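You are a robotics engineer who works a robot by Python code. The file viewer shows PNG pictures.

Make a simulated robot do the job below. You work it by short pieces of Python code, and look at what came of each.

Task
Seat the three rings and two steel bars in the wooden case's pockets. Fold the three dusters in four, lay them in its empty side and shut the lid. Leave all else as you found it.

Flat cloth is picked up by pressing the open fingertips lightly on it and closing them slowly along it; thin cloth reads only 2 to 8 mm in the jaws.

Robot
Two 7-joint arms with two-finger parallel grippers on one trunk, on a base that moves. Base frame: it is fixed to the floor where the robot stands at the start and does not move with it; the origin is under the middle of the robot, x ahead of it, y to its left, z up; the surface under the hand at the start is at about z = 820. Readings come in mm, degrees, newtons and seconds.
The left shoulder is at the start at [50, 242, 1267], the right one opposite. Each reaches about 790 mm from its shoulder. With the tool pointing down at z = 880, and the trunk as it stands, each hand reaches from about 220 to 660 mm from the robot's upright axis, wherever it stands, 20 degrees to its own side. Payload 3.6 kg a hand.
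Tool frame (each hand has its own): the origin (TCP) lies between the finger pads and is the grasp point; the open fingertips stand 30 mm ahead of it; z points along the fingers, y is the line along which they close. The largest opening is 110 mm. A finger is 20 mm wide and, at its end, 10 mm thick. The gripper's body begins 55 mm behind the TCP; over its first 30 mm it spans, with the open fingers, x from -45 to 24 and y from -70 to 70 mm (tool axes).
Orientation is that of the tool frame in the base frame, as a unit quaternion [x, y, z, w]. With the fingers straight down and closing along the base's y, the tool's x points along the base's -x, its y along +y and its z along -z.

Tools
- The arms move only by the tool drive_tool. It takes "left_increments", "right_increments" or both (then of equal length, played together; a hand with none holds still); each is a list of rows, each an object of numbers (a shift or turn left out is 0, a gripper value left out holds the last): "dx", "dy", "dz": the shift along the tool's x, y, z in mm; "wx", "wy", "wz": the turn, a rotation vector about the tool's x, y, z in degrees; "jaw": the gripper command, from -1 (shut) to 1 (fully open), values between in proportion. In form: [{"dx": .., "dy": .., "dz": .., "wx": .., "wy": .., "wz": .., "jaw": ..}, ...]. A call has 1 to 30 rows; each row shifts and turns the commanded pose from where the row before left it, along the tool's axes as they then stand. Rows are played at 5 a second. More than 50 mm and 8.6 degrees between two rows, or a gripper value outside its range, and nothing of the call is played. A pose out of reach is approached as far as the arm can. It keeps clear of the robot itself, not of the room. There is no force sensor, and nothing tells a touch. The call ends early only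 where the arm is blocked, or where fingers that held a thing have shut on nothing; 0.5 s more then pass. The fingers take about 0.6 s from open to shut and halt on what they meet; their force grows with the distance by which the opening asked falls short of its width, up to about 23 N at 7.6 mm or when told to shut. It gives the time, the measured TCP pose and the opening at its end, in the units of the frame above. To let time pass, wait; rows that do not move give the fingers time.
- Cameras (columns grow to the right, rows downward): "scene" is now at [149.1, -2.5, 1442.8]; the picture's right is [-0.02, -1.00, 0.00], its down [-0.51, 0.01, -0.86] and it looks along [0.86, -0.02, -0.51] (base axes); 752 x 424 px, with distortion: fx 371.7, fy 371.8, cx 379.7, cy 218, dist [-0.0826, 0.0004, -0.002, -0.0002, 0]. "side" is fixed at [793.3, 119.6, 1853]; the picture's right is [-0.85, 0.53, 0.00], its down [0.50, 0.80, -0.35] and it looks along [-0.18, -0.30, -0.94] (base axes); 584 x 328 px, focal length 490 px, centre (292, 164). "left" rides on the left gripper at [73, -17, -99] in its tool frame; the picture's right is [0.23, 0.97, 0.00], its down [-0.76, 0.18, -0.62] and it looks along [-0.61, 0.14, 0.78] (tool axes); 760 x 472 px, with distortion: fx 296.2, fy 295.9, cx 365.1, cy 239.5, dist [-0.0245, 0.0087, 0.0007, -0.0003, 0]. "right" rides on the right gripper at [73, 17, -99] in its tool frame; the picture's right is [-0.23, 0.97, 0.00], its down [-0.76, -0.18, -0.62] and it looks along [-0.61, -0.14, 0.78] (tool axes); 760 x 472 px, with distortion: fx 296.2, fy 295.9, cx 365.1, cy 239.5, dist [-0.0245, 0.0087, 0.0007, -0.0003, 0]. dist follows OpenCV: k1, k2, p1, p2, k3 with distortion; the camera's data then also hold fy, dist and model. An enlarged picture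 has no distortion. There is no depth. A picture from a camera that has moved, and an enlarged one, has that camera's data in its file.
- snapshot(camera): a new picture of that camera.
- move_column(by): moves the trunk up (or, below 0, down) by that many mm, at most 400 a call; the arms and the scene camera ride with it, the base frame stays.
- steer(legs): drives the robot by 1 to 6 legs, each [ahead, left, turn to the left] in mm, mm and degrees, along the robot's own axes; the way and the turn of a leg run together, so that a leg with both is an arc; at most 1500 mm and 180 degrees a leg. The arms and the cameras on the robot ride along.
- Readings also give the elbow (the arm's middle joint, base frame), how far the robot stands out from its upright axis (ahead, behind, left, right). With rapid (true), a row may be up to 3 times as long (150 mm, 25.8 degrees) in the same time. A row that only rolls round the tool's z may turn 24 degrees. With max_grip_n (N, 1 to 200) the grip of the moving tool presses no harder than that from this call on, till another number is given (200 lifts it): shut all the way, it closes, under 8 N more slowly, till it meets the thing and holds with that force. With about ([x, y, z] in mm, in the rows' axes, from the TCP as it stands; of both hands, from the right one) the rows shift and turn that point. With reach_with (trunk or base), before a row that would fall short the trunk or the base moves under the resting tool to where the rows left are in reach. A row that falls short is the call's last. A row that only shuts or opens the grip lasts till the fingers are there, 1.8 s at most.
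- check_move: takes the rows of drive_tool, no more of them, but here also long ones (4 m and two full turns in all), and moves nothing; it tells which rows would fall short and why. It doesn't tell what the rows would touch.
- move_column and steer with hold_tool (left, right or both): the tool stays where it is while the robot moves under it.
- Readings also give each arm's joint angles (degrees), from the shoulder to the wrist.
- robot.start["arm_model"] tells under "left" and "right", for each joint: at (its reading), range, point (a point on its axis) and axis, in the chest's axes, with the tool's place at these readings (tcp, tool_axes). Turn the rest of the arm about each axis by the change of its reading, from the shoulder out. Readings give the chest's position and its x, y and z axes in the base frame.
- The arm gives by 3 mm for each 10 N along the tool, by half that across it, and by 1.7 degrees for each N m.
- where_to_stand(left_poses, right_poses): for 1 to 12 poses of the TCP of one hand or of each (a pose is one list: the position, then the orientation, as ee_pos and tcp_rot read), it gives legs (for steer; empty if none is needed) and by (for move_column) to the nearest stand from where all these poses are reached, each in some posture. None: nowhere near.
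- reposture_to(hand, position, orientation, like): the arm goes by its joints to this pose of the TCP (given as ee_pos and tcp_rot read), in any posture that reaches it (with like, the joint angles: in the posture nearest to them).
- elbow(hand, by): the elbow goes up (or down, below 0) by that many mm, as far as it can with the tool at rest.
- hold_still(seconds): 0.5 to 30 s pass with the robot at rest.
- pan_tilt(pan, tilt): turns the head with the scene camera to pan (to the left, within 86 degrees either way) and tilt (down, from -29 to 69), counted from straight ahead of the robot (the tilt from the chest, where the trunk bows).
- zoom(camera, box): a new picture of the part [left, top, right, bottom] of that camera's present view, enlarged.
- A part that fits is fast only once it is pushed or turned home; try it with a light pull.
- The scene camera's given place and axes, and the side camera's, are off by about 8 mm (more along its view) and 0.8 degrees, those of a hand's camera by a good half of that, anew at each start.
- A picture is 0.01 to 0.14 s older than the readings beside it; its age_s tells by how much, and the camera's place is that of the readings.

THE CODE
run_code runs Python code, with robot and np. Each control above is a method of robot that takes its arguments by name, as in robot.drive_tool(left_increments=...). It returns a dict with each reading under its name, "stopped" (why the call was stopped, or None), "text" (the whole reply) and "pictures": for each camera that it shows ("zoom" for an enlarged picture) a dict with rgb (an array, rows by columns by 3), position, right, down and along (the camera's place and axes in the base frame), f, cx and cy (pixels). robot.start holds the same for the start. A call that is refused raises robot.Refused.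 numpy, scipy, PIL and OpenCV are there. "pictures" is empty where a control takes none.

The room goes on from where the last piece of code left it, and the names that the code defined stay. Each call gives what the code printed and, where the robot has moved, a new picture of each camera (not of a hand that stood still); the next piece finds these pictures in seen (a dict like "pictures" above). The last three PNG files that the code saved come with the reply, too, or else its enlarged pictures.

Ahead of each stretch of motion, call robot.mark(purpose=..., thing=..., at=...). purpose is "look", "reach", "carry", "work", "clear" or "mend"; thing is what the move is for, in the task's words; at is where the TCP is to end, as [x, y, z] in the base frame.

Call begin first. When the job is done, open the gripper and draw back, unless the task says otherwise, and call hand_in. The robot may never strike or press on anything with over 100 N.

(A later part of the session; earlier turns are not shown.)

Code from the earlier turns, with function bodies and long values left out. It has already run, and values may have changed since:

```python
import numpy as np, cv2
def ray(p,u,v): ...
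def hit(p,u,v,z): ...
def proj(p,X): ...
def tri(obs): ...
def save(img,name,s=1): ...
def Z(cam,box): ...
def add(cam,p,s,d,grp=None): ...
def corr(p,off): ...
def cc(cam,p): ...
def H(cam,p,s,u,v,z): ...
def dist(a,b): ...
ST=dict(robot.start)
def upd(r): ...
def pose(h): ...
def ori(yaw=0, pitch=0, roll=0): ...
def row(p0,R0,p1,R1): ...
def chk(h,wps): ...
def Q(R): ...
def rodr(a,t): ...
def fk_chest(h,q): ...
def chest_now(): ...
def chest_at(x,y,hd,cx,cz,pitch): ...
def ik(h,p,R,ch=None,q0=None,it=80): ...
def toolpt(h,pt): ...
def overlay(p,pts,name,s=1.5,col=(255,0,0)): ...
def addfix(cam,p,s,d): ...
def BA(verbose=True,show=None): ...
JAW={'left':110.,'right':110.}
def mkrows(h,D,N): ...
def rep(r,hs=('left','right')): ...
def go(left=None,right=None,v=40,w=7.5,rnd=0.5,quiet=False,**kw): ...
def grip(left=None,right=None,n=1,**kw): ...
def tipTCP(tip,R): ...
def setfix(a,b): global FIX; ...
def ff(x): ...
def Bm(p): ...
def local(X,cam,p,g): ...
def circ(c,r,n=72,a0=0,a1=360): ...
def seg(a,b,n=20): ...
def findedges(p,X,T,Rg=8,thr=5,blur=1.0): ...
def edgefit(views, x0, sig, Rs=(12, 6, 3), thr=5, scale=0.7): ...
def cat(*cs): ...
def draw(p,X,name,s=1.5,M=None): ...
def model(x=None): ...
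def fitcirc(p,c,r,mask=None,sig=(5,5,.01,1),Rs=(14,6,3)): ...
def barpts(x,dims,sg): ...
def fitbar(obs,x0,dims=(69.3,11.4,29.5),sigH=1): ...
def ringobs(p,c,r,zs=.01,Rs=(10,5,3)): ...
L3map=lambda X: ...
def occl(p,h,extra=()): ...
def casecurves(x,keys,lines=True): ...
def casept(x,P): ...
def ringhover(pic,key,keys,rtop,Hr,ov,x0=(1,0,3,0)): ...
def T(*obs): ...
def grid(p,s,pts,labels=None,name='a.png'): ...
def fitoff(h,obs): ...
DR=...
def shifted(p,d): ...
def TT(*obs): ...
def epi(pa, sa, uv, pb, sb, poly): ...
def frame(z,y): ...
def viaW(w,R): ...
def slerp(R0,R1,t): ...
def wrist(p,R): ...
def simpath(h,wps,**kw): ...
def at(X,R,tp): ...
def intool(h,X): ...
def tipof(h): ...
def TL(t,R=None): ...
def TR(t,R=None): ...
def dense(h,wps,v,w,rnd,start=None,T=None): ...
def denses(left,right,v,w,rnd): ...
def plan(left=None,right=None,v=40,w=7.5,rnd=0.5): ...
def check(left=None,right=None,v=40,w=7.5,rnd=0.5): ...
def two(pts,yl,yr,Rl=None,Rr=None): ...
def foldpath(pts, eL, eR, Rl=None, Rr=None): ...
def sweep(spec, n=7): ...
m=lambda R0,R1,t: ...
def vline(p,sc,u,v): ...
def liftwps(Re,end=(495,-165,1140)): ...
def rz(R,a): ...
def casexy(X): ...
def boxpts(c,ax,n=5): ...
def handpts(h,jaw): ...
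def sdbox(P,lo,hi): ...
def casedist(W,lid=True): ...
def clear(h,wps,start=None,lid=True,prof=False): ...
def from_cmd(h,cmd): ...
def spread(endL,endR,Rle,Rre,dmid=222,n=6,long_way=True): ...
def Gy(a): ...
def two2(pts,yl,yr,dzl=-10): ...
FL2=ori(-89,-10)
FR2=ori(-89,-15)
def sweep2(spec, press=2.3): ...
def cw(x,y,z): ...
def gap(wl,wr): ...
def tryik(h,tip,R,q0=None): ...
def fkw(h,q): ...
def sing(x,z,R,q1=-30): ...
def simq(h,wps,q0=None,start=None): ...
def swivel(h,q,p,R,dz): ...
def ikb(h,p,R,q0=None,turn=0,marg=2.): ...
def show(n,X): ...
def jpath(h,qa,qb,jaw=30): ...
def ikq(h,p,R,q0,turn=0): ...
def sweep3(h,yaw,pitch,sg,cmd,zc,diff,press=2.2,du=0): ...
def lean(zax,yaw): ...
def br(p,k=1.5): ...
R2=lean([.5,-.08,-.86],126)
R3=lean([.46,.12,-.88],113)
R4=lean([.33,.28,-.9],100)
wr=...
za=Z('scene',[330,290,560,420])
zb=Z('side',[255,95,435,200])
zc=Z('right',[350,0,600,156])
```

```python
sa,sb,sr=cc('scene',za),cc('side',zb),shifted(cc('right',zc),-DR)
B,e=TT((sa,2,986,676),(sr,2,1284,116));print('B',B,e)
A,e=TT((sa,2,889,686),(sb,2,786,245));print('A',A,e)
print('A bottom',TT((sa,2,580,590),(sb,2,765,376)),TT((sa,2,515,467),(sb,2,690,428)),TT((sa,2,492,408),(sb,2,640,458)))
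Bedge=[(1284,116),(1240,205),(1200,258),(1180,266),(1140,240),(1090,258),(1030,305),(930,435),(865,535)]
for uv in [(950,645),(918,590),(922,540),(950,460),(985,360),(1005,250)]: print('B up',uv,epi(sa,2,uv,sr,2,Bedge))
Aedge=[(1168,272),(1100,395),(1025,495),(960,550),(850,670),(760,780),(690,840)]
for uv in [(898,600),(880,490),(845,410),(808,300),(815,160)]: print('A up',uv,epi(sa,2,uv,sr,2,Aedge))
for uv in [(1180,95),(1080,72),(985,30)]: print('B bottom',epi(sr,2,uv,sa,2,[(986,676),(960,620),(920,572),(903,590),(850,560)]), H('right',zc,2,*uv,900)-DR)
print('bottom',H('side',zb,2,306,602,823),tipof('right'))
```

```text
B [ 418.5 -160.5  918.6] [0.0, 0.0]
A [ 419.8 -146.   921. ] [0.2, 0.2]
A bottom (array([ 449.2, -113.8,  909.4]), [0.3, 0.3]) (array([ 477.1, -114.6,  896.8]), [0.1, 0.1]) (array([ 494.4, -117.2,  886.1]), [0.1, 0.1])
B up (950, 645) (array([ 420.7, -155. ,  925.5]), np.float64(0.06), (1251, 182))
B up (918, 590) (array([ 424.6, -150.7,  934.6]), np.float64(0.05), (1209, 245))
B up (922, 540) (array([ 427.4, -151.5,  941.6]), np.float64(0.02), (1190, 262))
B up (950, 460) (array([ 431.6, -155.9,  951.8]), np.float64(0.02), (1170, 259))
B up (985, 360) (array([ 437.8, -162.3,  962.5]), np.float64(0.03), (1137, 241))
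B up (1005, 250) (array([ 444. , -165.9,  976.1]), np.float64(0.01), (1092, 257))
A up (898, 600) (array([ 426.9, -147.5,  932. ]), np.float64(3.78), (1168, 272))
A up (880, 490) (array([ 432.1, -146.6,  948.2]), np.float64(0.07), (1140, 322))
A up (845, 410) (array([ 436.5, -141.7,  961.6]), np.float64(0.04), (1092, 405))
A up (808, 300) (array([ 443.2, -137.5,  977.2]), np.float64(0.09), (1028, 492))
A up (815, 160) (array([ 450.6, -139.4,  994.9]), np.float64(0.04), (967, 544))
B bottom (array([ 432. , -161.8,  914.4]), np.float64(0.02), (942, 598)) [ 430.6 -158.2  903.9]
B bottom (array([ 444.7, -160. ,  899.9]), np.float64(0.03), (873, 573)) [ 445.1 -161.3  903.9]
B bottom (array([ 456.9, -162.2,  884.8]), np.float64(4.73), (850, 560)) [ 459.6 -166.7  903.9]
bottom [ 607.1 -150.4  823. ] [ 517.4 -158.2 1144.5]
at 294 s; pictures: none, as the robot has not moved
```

```python
import inspect
ps={c:robot.snapshot(camera=c)['pictures'][c] for c in ['scene','side','left','right']}
save(ps['scene']['rgb'],'a.png',2);save(ps['side']['rgb'],'b.png',2);save(ps['left']['rgb'],'c.png',1.5)
print(pose('left'),pose('right'),JAW)
print({k:v for k,v in ST.items() if k not in('text','pictures')})
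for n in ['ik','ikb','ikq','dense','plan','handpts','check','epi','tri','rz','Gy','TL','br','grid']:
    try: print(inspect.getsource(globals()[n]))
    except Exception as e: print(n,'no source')
```

```text
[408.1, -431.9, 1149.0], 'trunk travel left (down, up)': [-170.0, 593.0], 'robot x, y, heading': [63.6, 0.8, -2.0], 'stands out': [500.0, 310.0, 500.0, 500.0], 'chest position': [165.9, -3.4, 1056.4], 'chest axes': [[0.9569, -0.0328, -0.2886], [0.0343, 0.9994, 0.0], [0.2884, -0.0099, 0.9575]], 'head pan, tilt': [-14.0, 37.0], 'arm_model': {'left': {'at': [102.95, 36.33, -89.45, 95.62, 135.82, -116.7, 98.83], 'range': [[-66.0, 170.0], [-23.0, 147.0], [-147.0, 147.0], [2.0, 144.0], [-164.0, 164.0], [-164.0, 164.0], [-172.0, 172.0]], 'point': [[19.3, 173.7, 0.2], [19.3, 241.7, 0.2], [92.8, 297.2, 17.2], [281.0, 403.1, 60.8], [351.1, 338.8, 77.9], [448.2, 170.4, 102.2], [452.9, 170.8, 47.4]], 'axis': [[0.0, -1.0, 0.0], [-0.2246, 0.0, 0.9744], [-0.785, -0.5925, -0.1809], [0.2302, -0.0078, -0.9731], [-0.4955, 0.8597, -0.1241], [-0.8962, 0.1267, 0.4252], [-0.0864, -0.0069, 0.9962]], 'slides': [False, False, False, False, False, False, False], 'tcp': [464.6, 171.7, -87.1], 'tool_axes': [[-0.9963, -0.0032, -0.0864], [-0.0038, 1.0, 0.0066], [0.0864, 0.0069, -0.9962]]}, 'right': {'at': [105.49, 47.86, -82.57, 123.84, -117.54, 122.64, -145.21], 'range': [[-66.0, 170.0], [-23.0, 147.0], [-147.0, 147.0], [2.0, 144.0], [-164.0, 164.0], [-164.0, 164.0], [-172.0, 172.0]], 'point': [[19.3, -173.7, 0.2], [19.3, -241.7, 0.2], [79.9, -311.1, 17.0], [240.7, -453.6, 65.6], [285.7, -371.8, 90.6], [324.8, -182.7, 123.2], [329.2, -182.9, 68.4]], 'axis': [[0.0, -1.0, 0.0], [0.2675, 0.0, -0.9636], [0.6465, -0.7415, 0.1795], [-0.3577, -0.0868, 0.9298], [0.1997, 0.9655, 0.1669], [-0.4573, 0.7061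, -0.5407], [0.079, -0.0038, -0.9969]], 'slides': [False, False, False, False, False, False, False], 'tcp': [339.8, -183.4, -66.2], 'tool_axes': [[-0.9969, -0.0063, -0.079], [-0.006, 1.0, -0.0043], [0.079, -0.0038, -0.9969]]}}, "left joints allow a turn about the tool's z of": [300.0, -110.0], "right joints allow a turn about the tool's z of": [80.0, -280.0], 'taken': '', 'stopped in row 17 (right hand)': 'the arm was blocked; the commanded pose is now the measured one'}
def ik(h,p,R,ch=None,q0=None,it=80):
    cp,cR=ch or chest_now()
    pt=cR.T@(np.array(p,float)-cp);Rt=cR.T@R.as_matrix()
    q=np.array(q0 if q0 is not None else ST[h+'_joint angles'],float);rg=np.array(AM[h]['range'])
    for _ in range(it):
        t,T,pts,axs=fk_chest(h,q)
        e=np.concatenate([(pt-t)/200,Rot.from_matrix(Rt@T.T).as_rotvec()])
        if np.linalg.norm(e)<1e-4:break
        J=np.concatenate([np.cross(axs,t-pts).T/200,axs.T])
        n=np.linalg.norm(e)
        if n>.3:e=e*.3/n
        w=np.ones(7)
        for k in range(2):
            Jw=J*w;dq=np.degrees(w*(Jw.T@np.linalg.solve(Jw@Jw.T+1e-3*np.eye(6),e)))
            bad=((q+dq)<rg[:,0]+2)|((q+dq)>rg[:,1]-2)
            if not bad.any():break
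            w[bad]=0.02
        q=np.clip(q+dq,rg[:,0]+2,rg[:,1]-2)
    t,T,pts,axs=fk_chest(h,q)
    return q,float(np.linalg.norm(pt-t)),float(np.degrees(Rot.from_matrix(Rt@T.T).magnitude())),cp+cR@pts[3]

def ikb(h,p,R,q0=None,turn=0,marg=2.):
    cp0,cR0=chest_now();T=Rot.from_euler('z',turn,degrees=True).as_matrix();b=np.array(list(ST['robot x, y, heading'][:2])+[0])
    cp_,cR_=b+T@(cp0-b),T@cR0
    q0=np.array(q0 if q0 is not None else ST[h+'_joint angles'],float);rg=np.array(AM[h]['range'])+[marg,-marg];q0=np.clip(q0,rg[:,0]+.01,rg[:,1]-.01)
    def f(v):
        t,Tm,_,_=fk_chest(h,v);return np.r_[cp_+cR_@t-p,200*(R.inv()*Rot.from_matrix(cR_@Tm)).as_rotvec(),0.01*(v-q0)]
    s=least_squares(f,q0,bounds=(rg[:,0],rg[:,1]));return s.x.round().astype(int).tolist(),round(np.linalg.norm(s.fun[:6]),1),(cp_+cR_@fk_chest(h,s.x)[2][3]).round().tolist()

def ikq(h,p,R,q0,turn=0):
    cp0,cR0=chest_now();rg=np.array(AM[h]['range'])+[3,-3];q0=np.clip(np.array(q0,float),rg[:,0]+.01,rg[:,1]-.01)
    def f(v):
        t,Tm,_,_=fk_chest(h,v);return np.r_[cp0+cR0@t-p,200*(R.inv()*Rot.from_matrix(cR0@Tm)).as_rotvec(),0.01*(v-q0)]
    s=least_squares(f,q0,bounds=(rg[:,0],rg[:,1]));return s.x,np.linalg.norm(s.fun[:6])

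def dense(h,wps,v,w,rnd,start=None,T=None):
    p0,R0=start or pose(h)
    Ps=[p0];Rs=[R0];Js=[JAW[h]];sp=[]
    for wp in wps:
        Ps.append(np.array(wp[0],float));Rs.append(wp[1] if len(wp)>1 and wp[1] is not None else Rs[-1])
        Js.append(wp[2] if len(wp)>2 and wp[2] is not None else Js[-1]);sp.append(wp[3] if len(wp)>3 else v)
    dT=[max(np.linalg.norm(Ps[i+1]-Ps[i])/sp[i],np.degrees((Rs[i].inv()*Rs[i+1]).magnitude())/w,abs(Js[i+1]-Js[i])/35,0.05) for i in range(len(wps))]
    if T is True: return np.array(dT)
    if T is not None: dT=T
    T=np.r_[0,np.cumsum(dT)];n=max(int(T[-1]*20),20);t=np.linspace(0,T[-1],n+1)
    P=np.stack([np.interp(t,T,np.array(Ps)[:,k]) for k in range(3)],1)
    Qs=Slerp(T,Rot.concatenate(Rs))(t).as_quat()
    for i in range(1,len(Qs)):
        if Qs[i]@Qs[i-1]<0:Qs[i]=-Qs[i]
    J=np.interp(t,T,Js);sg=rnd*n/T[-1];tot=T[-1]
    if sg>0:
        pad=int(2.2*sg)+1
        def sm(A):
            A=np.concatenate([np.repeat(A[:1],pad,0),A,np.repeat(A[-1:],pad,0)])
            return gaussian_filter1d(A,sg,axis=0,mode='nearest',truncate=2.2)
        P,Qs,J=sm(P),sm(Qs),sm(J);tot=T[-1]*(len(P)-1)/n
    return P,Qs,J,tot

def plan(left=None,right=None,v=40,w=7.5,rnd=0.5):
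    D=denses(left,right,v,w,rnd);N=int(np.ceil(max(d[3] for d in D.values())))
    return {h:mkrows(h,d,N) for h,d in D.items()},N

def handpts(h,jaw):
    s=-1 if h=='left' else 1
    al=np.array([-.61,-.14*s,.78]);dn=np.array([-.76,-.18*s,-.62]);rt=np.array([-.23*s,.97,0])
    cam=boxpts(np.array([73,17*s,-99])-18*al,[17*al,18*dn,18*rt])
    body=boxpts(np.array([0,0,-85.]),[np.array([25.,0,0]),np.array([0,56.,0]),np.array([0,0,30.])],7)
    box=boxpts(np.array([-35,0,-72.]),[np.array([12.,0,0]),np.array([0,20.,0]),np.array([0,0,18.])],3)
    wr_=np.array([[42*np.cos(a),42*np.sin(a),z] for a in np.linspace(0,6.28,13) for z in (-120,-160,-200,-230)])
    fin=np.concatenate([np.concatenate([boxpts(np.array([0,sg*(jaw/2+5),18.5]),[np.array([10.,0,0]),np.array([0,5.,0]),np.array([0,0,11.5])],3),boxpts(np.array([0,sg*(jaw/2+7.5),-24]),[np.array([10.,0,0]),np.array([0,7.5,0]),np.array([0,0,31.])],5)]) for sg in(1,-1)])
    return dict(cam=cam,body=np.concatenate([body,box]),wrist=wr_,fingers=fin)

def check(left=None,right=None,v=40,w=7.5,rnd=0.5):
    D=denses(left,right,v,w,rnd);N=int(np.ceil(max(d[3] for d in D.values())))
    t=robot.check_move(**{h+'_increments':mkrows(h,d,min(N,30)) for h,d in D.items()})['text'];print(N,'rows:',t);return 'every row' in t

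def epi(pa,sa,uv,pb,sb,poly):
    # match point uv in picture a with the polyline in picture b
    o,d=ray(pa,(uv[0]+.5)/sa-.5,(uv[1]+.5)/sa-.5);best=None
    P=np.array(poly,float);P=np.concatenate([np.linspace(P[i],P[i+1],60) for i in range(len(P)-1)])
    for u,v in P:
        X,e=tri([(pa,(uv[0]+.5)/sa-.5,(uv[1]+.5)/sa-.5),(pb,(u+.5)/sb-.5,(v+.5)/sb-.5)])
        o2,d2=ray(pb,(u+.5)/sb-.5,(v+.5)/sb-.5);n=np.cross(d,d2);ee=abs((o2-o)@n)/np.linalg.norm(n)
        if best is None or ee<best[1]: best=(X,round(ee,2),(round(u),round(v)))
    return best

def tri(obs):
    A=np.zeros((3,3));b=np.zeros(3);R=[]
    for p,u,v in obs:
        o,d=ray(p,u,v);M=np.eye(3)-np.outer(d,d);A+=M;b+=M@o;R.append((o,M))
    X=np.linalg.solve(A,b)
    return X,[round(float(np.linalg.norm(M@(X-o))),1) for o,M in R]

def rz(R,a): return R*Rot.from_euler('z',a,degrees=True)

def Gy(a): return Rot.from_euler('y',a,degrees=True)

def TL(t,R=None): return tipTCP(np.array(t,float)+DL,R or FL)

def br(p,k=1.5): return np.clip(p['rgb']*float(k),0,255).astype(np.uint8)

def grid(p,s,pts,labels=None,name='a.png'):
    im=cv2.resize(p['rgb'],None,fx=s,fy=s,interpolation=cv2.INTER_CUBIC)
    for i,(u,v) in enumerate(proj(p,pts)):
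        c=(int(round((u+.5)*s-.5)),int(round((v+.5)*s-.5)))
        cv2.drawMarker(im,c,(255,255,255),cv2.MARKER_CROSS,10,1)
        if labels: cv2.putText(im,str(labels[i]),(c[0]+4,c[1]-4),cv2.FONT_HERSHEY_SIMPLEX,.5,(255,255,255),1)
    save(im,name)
at 294 s; pictures: a.png, b.png, c.png
```

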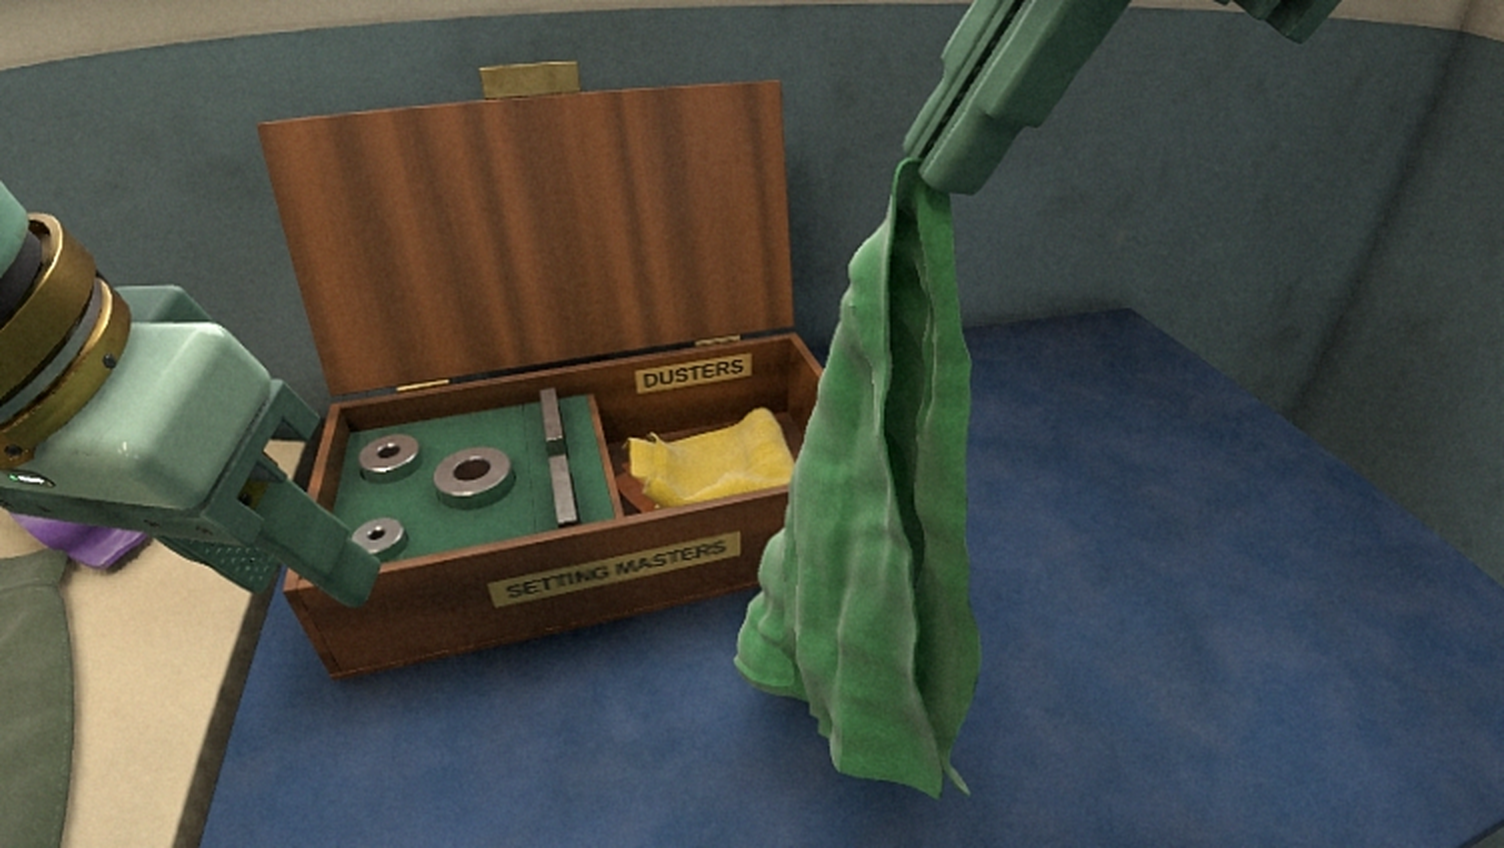

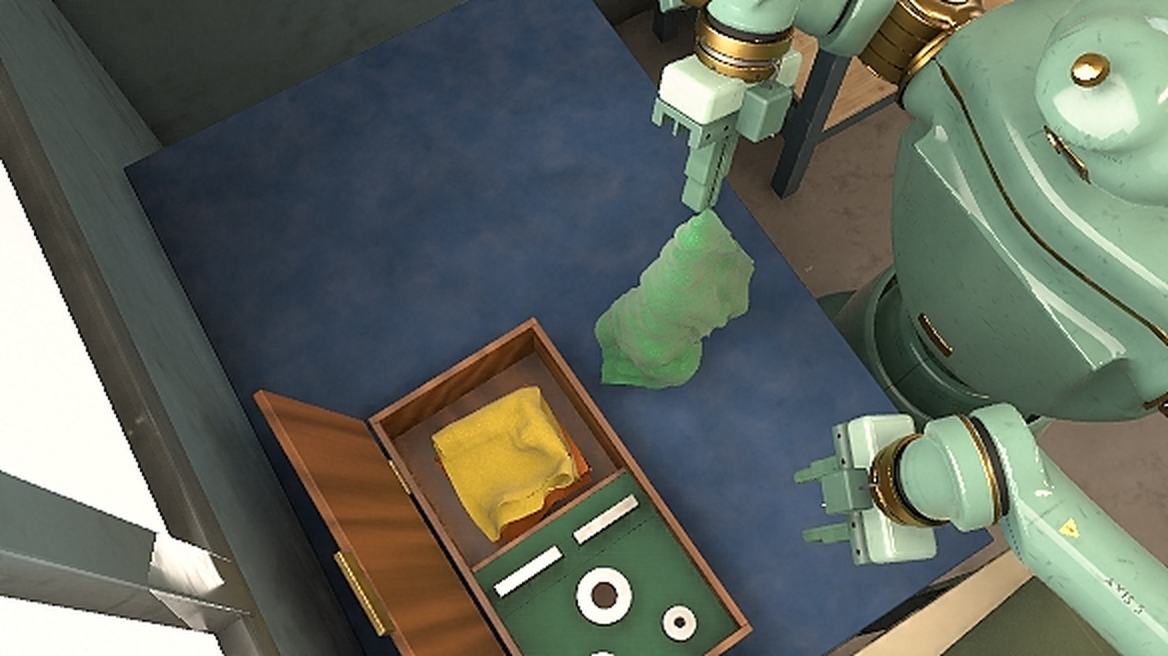

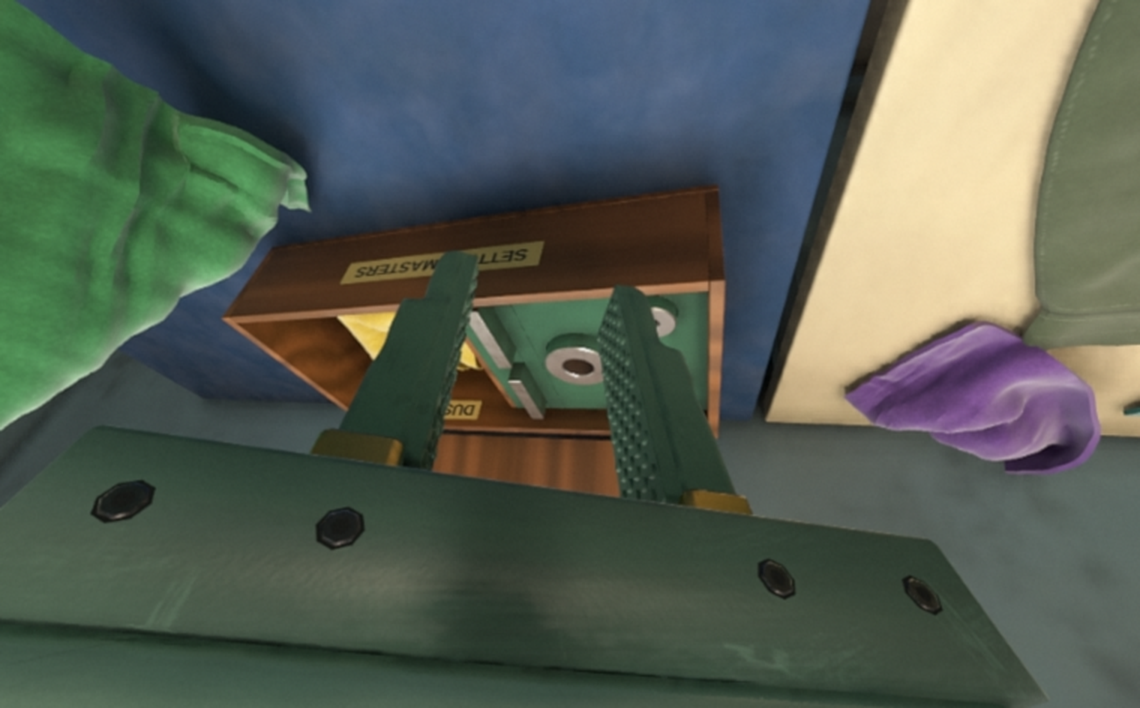

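```python
np.set_printoptions(suppress=True,linewidth=150)
for tip,yaw,zax in [((570,-62,1143),40,[.33,.28,-.9]),((570,-62,1143),30,[.33,.28,-.9]),((570,-62,1143),20,[.25,.35,-.9]),((560,-70,1143),25,[.2,.4,-.9])]:
    R=lean(zax,yaw);o=simq('right',[(TR(tip,R),R,0)]);print(tip,yaw,o[-1].round())
for tip in [(530,25,920),(506,14,920),(490,60,935)]:
  for yaw in(-50,-60,-70,-80):
    R=ori(yaw,62);o=simq('left',[(TL(tip,R),R,28)]);print(tip,yaw,o[-1].round())
print(FL2.as_matrix().round(2),FR2.as_matrix().round(2))
for a,b in[(FL2,'L'),(FR2,'R')]:
    print(b,[ (yy,pp) for yy in range(-100,-79) for pp in range(-30,31) if (ori(yy,pp).inv()*a).magnitude()<1e-3])
```

```text
(570, -62, 1143) 40 [ 121.   18.  -51.   96. -145.  145.  161.    0.  463. -332. 1143.]
(570, -62, 1143) 30 [ 120.   18.  -50.   96. -148.  147.  169.    0.  465. -329. 1139.]
(570, -62, 1143) 20 [ 115.   15.  -42.   94. -157.  157.  170.    0.  474. -318. 1116.]
(560, -70, 1143) 25 [ 114.   18.  -41.   95. -149.  153.  170.    0.  471. -331. 1111.]
(530, 25, 920) -50 [ 137.   44. -129.  142.   24.  -43.  110.   27.  415.  431. 1158.]
(530, 25, 920) -60 [ 112.   57. -102.  142.   48.  -38.   66.    4.  395.  477. 1062.]
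(530, 25, 920) -70 [ 104.   59.  -93.  137.   74.  -31.   30.    0.  385.  485. 1040.]
(530, 25, 920) -80 [  99.   59.  -87.  130.  106.  -33.   -6.    0.  386.  483. 1027.]
(506, 14, 920) -50 [ 145.   35. -136.  142.   17.  -44.  125.   48.  420.  394. 1199.]
(506, 14, 920) -60 [ 132.   49. -124.  142.   28.  -32.   90.   25.  408.  451. 1130.]
(506, 14, 920) -70 [ 103.   58.  -93.  142.   65.  -34.   42.    0.  390.  481. 1039.]
(506, 14, 920) -80 [ 101.   58.  -89.  135.   95.  -31.    5.    0.  389.  481. 1032.]
(490, 60, 935) -50 [ 150.   54. -139.  142.   29.  -27.   96.   72.  361.  472. 1174.]
(490, 60, 935) -60 [ 146.   60. -136.  142.   42.  -17.   67.   45.  349.  493. 1145.]
(490, 60, 935) -70 [ 145.   63. -135.  142.   76.  -11.   23.   17.  342.  500. 1134.]
(490, 60, 935) -80 [ 102.   69.  -87.  139.  112.  -34.   -9.    0.  339.  515. 1040.]
[[-0.   1.  -0. ]
 [ 1.   0.   0.2]
 [ 0.2  0.  -1. ]] [[-0.   1.  -0. ]
 [ 1.   0.   0.3]
 [ 0.3  0.  -1. ]]
L [(-89, -10)]
R [(-89, -15)]
at 294 s; pictures: none, as the robot has not moved
```

```python
FR3=rz(FR2,180)
R=lean([.33,.28,-.9],36);st=(TR((570,-62,1143),R),R);q=simq('right',[(st[0],R,0)])[-1][:7]
seq=[((578,-180,1105),-12),((582,-182,1080),-14),((566,-182,1058),-14),((510,-182,1042),-10),((413,-182,950),2),((480,-182,928),3),((545,-182,884),7),((575,-182,831),9)]
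for tip,g in seq:
    R=Gy(g)*FR3;w=[(TR(tip,R),R,0)];o=simq('right',w,q,st);q=o[-1][:7];print(tip,o[-1].round(),o[:,7].max().round(1));st=(w[0][0],R)
for yaw in (180,):
    q2=q;st2=st
    for tip,R in [((560,-182,875),Gy(9)*FR3),((510,-182,860),ori(yaw,0,0)),((510,-182,821),ori(yaw,0,0)),((558,-150,985),rz(ori(-10,10,10),180)),((688,-185,1030),rz(ori(-10,10,10),180)),(cw(101,30,1040),rz(ori(-10,10,10),180)),(cw(100,27,960),rz(ori(-10,10,10),180)),(cw(103,132,880),rz(ori(-6,8,-10),180))]:
        w=[(TR(tip,R),R,0)];o=simq('right',w,q2,st2);q2=o[-1][:7];print(np.round(tip),o[-1].round(),o[:,7].max().round(1));clear('right',w,start=st2);st2=(w[0][0],R)
```

```text
(578, -180, 1105) [ 121.   39.  -60.   98. -127.  138.  100.    0.  417. -430. 1130.] 0.0
(582, -182, 1080) [ 117.   41.  -58.  103. -128.  134.  102.    0.  416. -439. 1109.] 0.0
(566, -182, 1058) [ 112.   43.  -56.  109. -128.  133.  106.    0.  412. -448. 1091.] 0.0
(510, -182, 1042) [ 109.   46.  -51.  119. -124.  136.  113.    0.  403. -460. 1078.] 0.0
(413, -182, 950) [  89.   50.  -43.  139. -117.  133.  129.    0.  381. -478. 1005.] 0.0
(480, -182, 928) [  90.   49.  -52.  126. -123.  130.  119.    0.  388. -472. 1003.] 0.0
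(545, -182, 884) [  89.   44.  -59.  110. -127.  126.  108.    0.  404. -452.  991.] 0.0
(575, -182, 831) [  85.   41.  -63.  100. -129.  121.  104.    0.  410. -438.  970.] 0.0
[ 560 -182  875] [  90.   42.  -61.  104. -127.  126.  105.    0.  411. -444.  991.] 0.0
right clearance [case, table] {'cam': [81.2, 100.4], 'body': [-1.7, 76.3], 'wrist': [60.0, 140.8], 'fingers': [38.9, 6.4]}
[ 510 -182  860] [ 104.   44.  -82.  123. -129.  119.   37.    0.  413. -451. 1043.] 0.0
right clearance [case, table] {'cam': [73.8, 144.4], 'body': [38.7, 120.3], 'wrist': [105.5, 184.8], 'fingers': [60.4, 39.5]}
[ 510 -182  821] [  99.   44.  -84.  123. -132.  115.   39.    0.  410. -451. 1021.] 0.0
right clearance [case, table] {'cam': [52.7, 119.1], 'body': [104.1, 84.5], 'wrist': [110.8, 150.5], 'fingers': [120.5, 0.5]}
[ 558 -150  985] [ 114.   40.  -70.  116. -125.  122.   42.    0.  423. -434. 1093.] 0.0
right clearance [case, table] {'cam': [52.7, 119.1], 'body': [101.7, 84.5], 'wrist': [110.8, 150.5], 'fingers': [91.4, 0.5]}
[ 688 -185 1030] [ 122.   31.  -78.   79. -125.  121.   15.    0.  441. -393. 1130.] 0.0
right clearance [case, table] {'cam': [150.7, 287.5], 'body': [176.5, 233.0], 'wrist': [209.0, 300.1], 'fingers': [100.0, 161.1]}
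[ 743. -194. 1040.] [ 124.   23.  -82.   57. -125.  120.    3.    0.  457. -349. 1143.] 0.0
right clearance [case, table] {'cam': [108.6, 332.5], 'body': [136.7, 278.0], 'wrist': [165.1, 345.1], 'fingers': [120.9, 206.1]}
[ 742. -197.  960.] [ 114.   28.  -79.   68. -127.  111.   11.    0.  459. -375. 1092.] 0.0
right clearance [case, table] {'cam': [78.2, 262.5], 'body': [119.7, 208.0], 'wrist': [138.9, 275.1], 'fingers': [52.8, 136.1]}
[741. -92. 880.] [ 112.    1.  -93.   48. -135.  116.   13.    0.  488. -232. 1080.] 0.0
right clearance [case, table] {'cam': [38.8, 188.4], 'body': [49.8, 129.3], 'wrist': [103.7, 196.6], 'fingers': [29.1, 56.4]}
at 294 s; pictures: none, as the robot has not moved
```

```python
Rr=lean([.33,.28,-.9],36);wr=[(TR((570,-64,1144),Rr),Rr,0)]
for yaw,pit,tip in[(-76,60,(520,92,955)),(-80,60,(520,95,955)),(-76,55,(520,92,960))]:
    Rl=ori(yaw,pit);wl=[(TL(tip,Rl),Rl,24)];print(simq('left',wl)[::13].round())
Rl=ori(-78,60);wl=[(TL((520,94,955),Rl),Rl,24)]
clear('left',wl);clear('right',wr);gap(wl,wr);check(wl,wr,v=22,w=6)
```

```text
[[ 143.   42. -101.  122.  131.  -86.   81.    0.  406.  417. 1194.]
 [ 134.   52.  -95.  131.  118.  -75.   66.    0.  392.  461. 1145.]
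 [ 118.   67.  -89.  136.  109.  -53.   29.    0.  350.  507. 1080.]
 [ 105.   73.  -85.  135.  121.  -40.  -11.    0.  323.  522. 1051.]]
[[ 143.   42. -101.  122.  131.  -86.   81.    0.  406.  417. 1194.]
 [ 133.   53.  -94.  130.  118.  -74.   63.    0.  391.  463. 1142.]
 [ 116.   67.  -87.  135.  114.  -54.   22.    0.  349.  508. 1077.]
 [ 103.   72.  -83.  132.  130.  -44.  -19.    0.  326.  521. 1047.]]
[[ 143.   42. -101.  122.  131.  -86.   81.    0.  406.  417. 1194.]
 [ 135.   51.  -95.  130.  120.  -77.   66.    0.  394.  456. 1150.]
 [ 120.   64.  -88.  135.  113.  -59.   31.    0.  359.  501. 1088.]
 [ 109.   70.  -85.  134.  121.  -48.   -3.    0.  335.  517. 1059.]]
left clearance [case, table] {'cam': [170.0, 109.9], 'body': [108.3, 155.3], 'wrist': [172.0, 173.1], 'fingers': [97.2, 125.8]}
right clearance [case, table] {'cam': [353.3, 390.8], 'body': [314.1, 374.0], 'wrist': [379.0, 440.5], 'fingers': [244.2, 317.7]}
hand gap 205.8
13 rows: every row is in reach
at 294 s; pictures: scene, side
```

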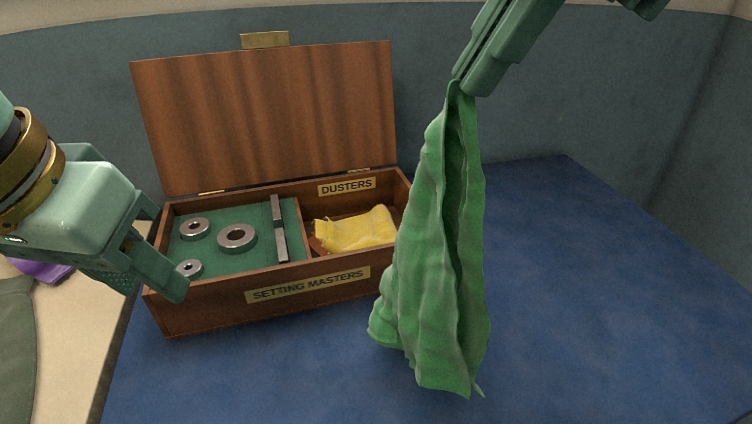

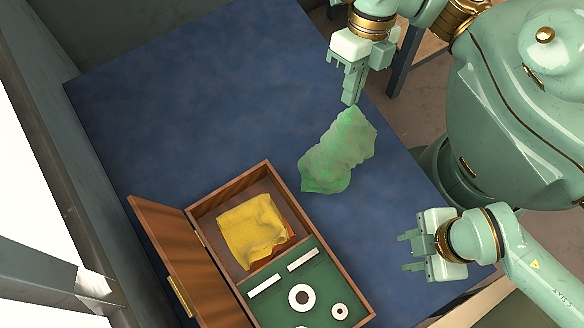

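```python
robot.mark(purpose='reach',thing='free corner of the green duster',at=[float(v) for v in wl[-1][0]])
r=go(wl,wr,v=22,w=6)
ps={c:robot.snapshot(camera=c)['pictures'][c] for c in ['scene','side','left','right']}
zs=Z('scene',[150,60,470,424]);zd=Z('side',[270,110,450,270])
save(br(zs,1.3),'a.png',1.5);save(br(zd,1.3),'b.png',1.5);save(br(ps['left'],1.3),'c.png',2);print(zs['rgb'].shape,zd['rgb'].shape)
```

```text
t=296.6 stopped=None
 left [516.2 119.4 970.8] zaxis [0.18, -0.847, -0.5] yaxis [0.978, 0.21, -0.002] w=25.2 q=[103, 73, -82, 133, 125, -43, -15] el=[323, 522, 1046]
 right [ 555.3  -67.7 1167.2] zaxis [0.331, 0.279, -0.901] yaxis [-0.597, 0.802, 0.029] w=1.5 q=[122, 19, -52, 96, -142, 142, 166] el=[459, -337, 1149]
(421, 752, 3) (328, 584, 3)
at 298 s; pictures: scene, right, left, side, a.png, b.png, c.png
```

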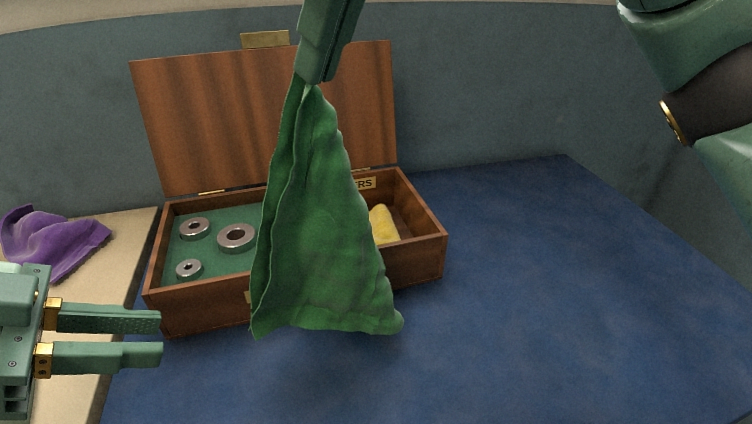

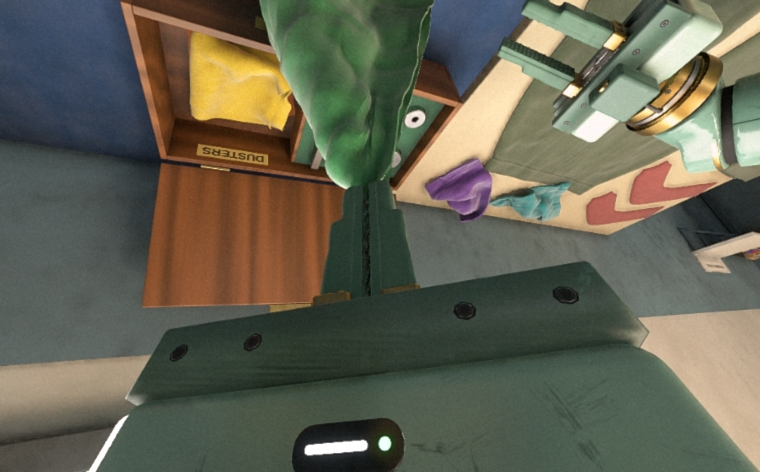

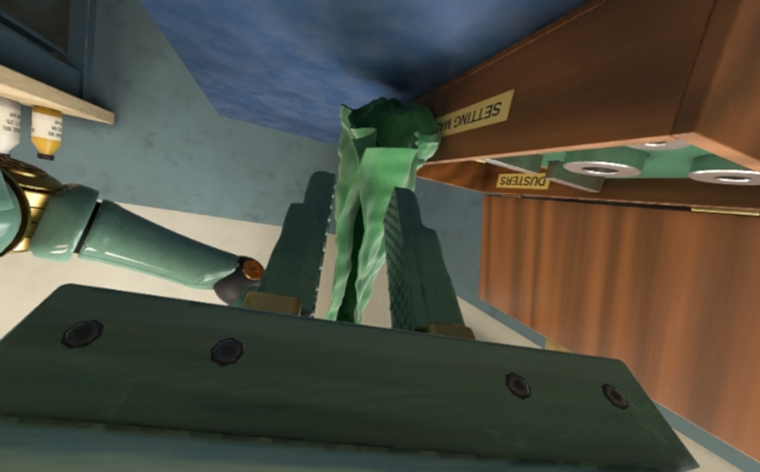

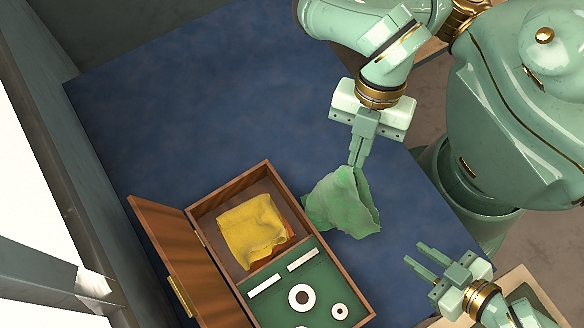

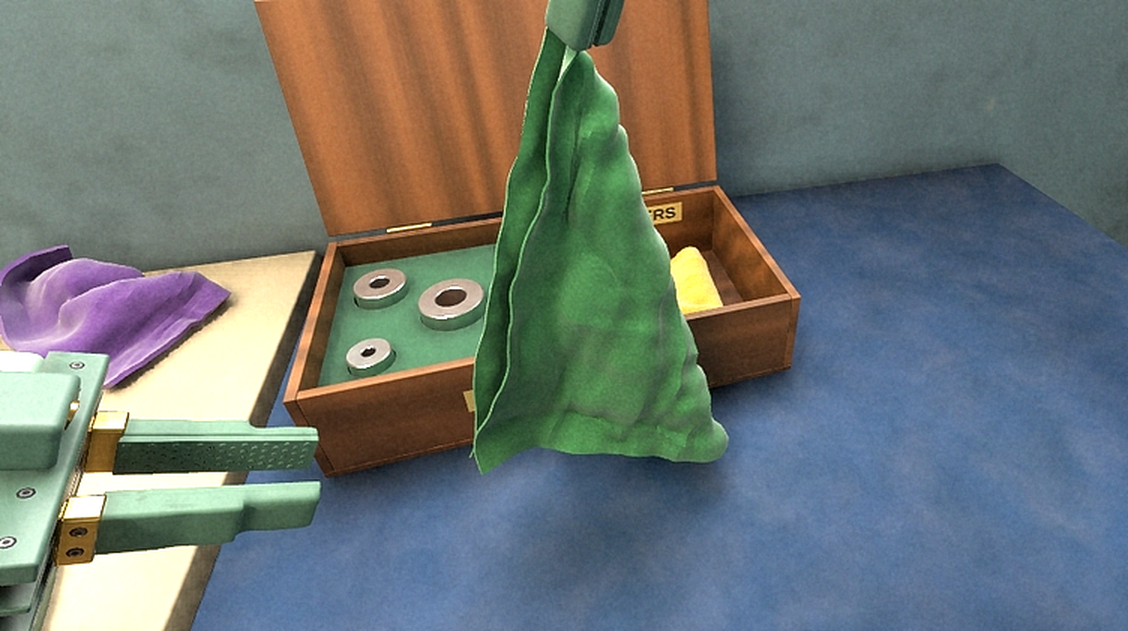

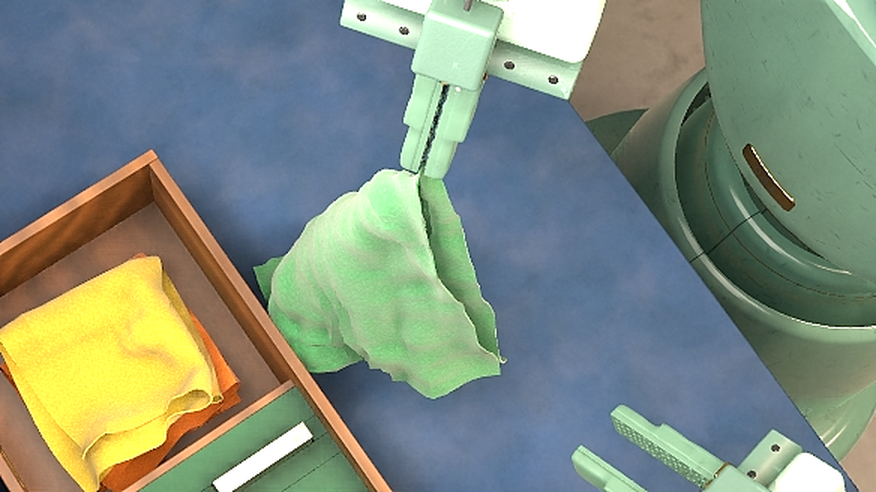

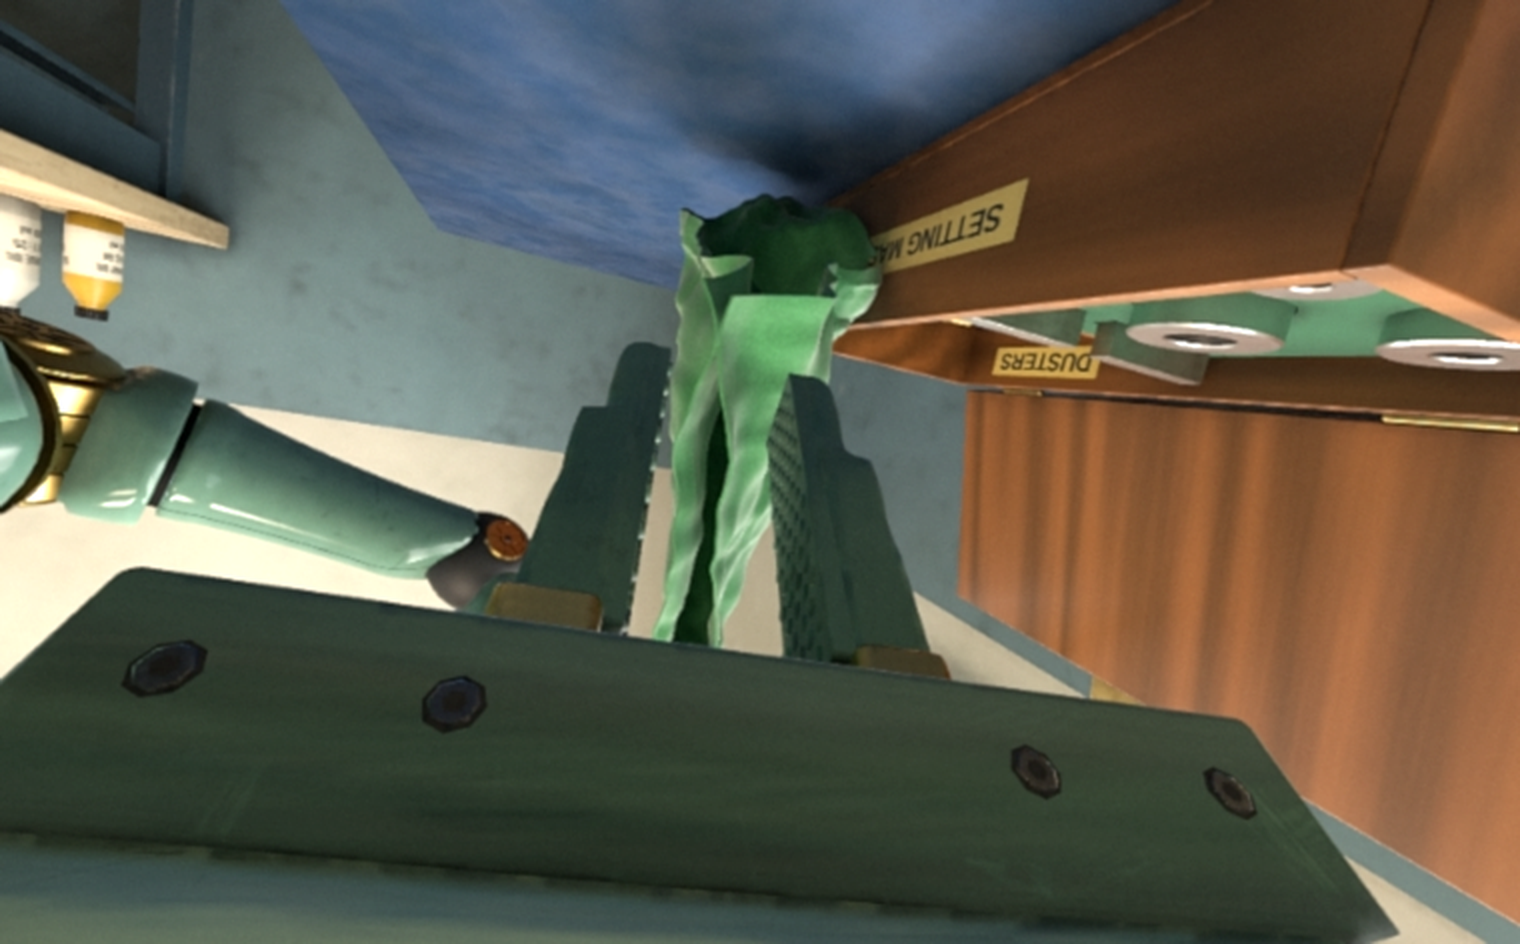

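```python
zs=Z('scene',[215,260,340,350]);zd=Z('side',[335,195,405,255]);zl=Z('left',[320,90,450,215])
save(br(zs,1.5),'a.png',2);save(br(zd,1.1),'b.png',2);save(br(zl,1.3),'c.png',2);print(zs['rgb'].shape,zd['rgb'].shape,zl['rgb'].shape)
```

```text
(421, 752, 3) (328, 584, 3) (473, 760, 3)
at 298 s; pictures: a.png, b.png, c.png
```

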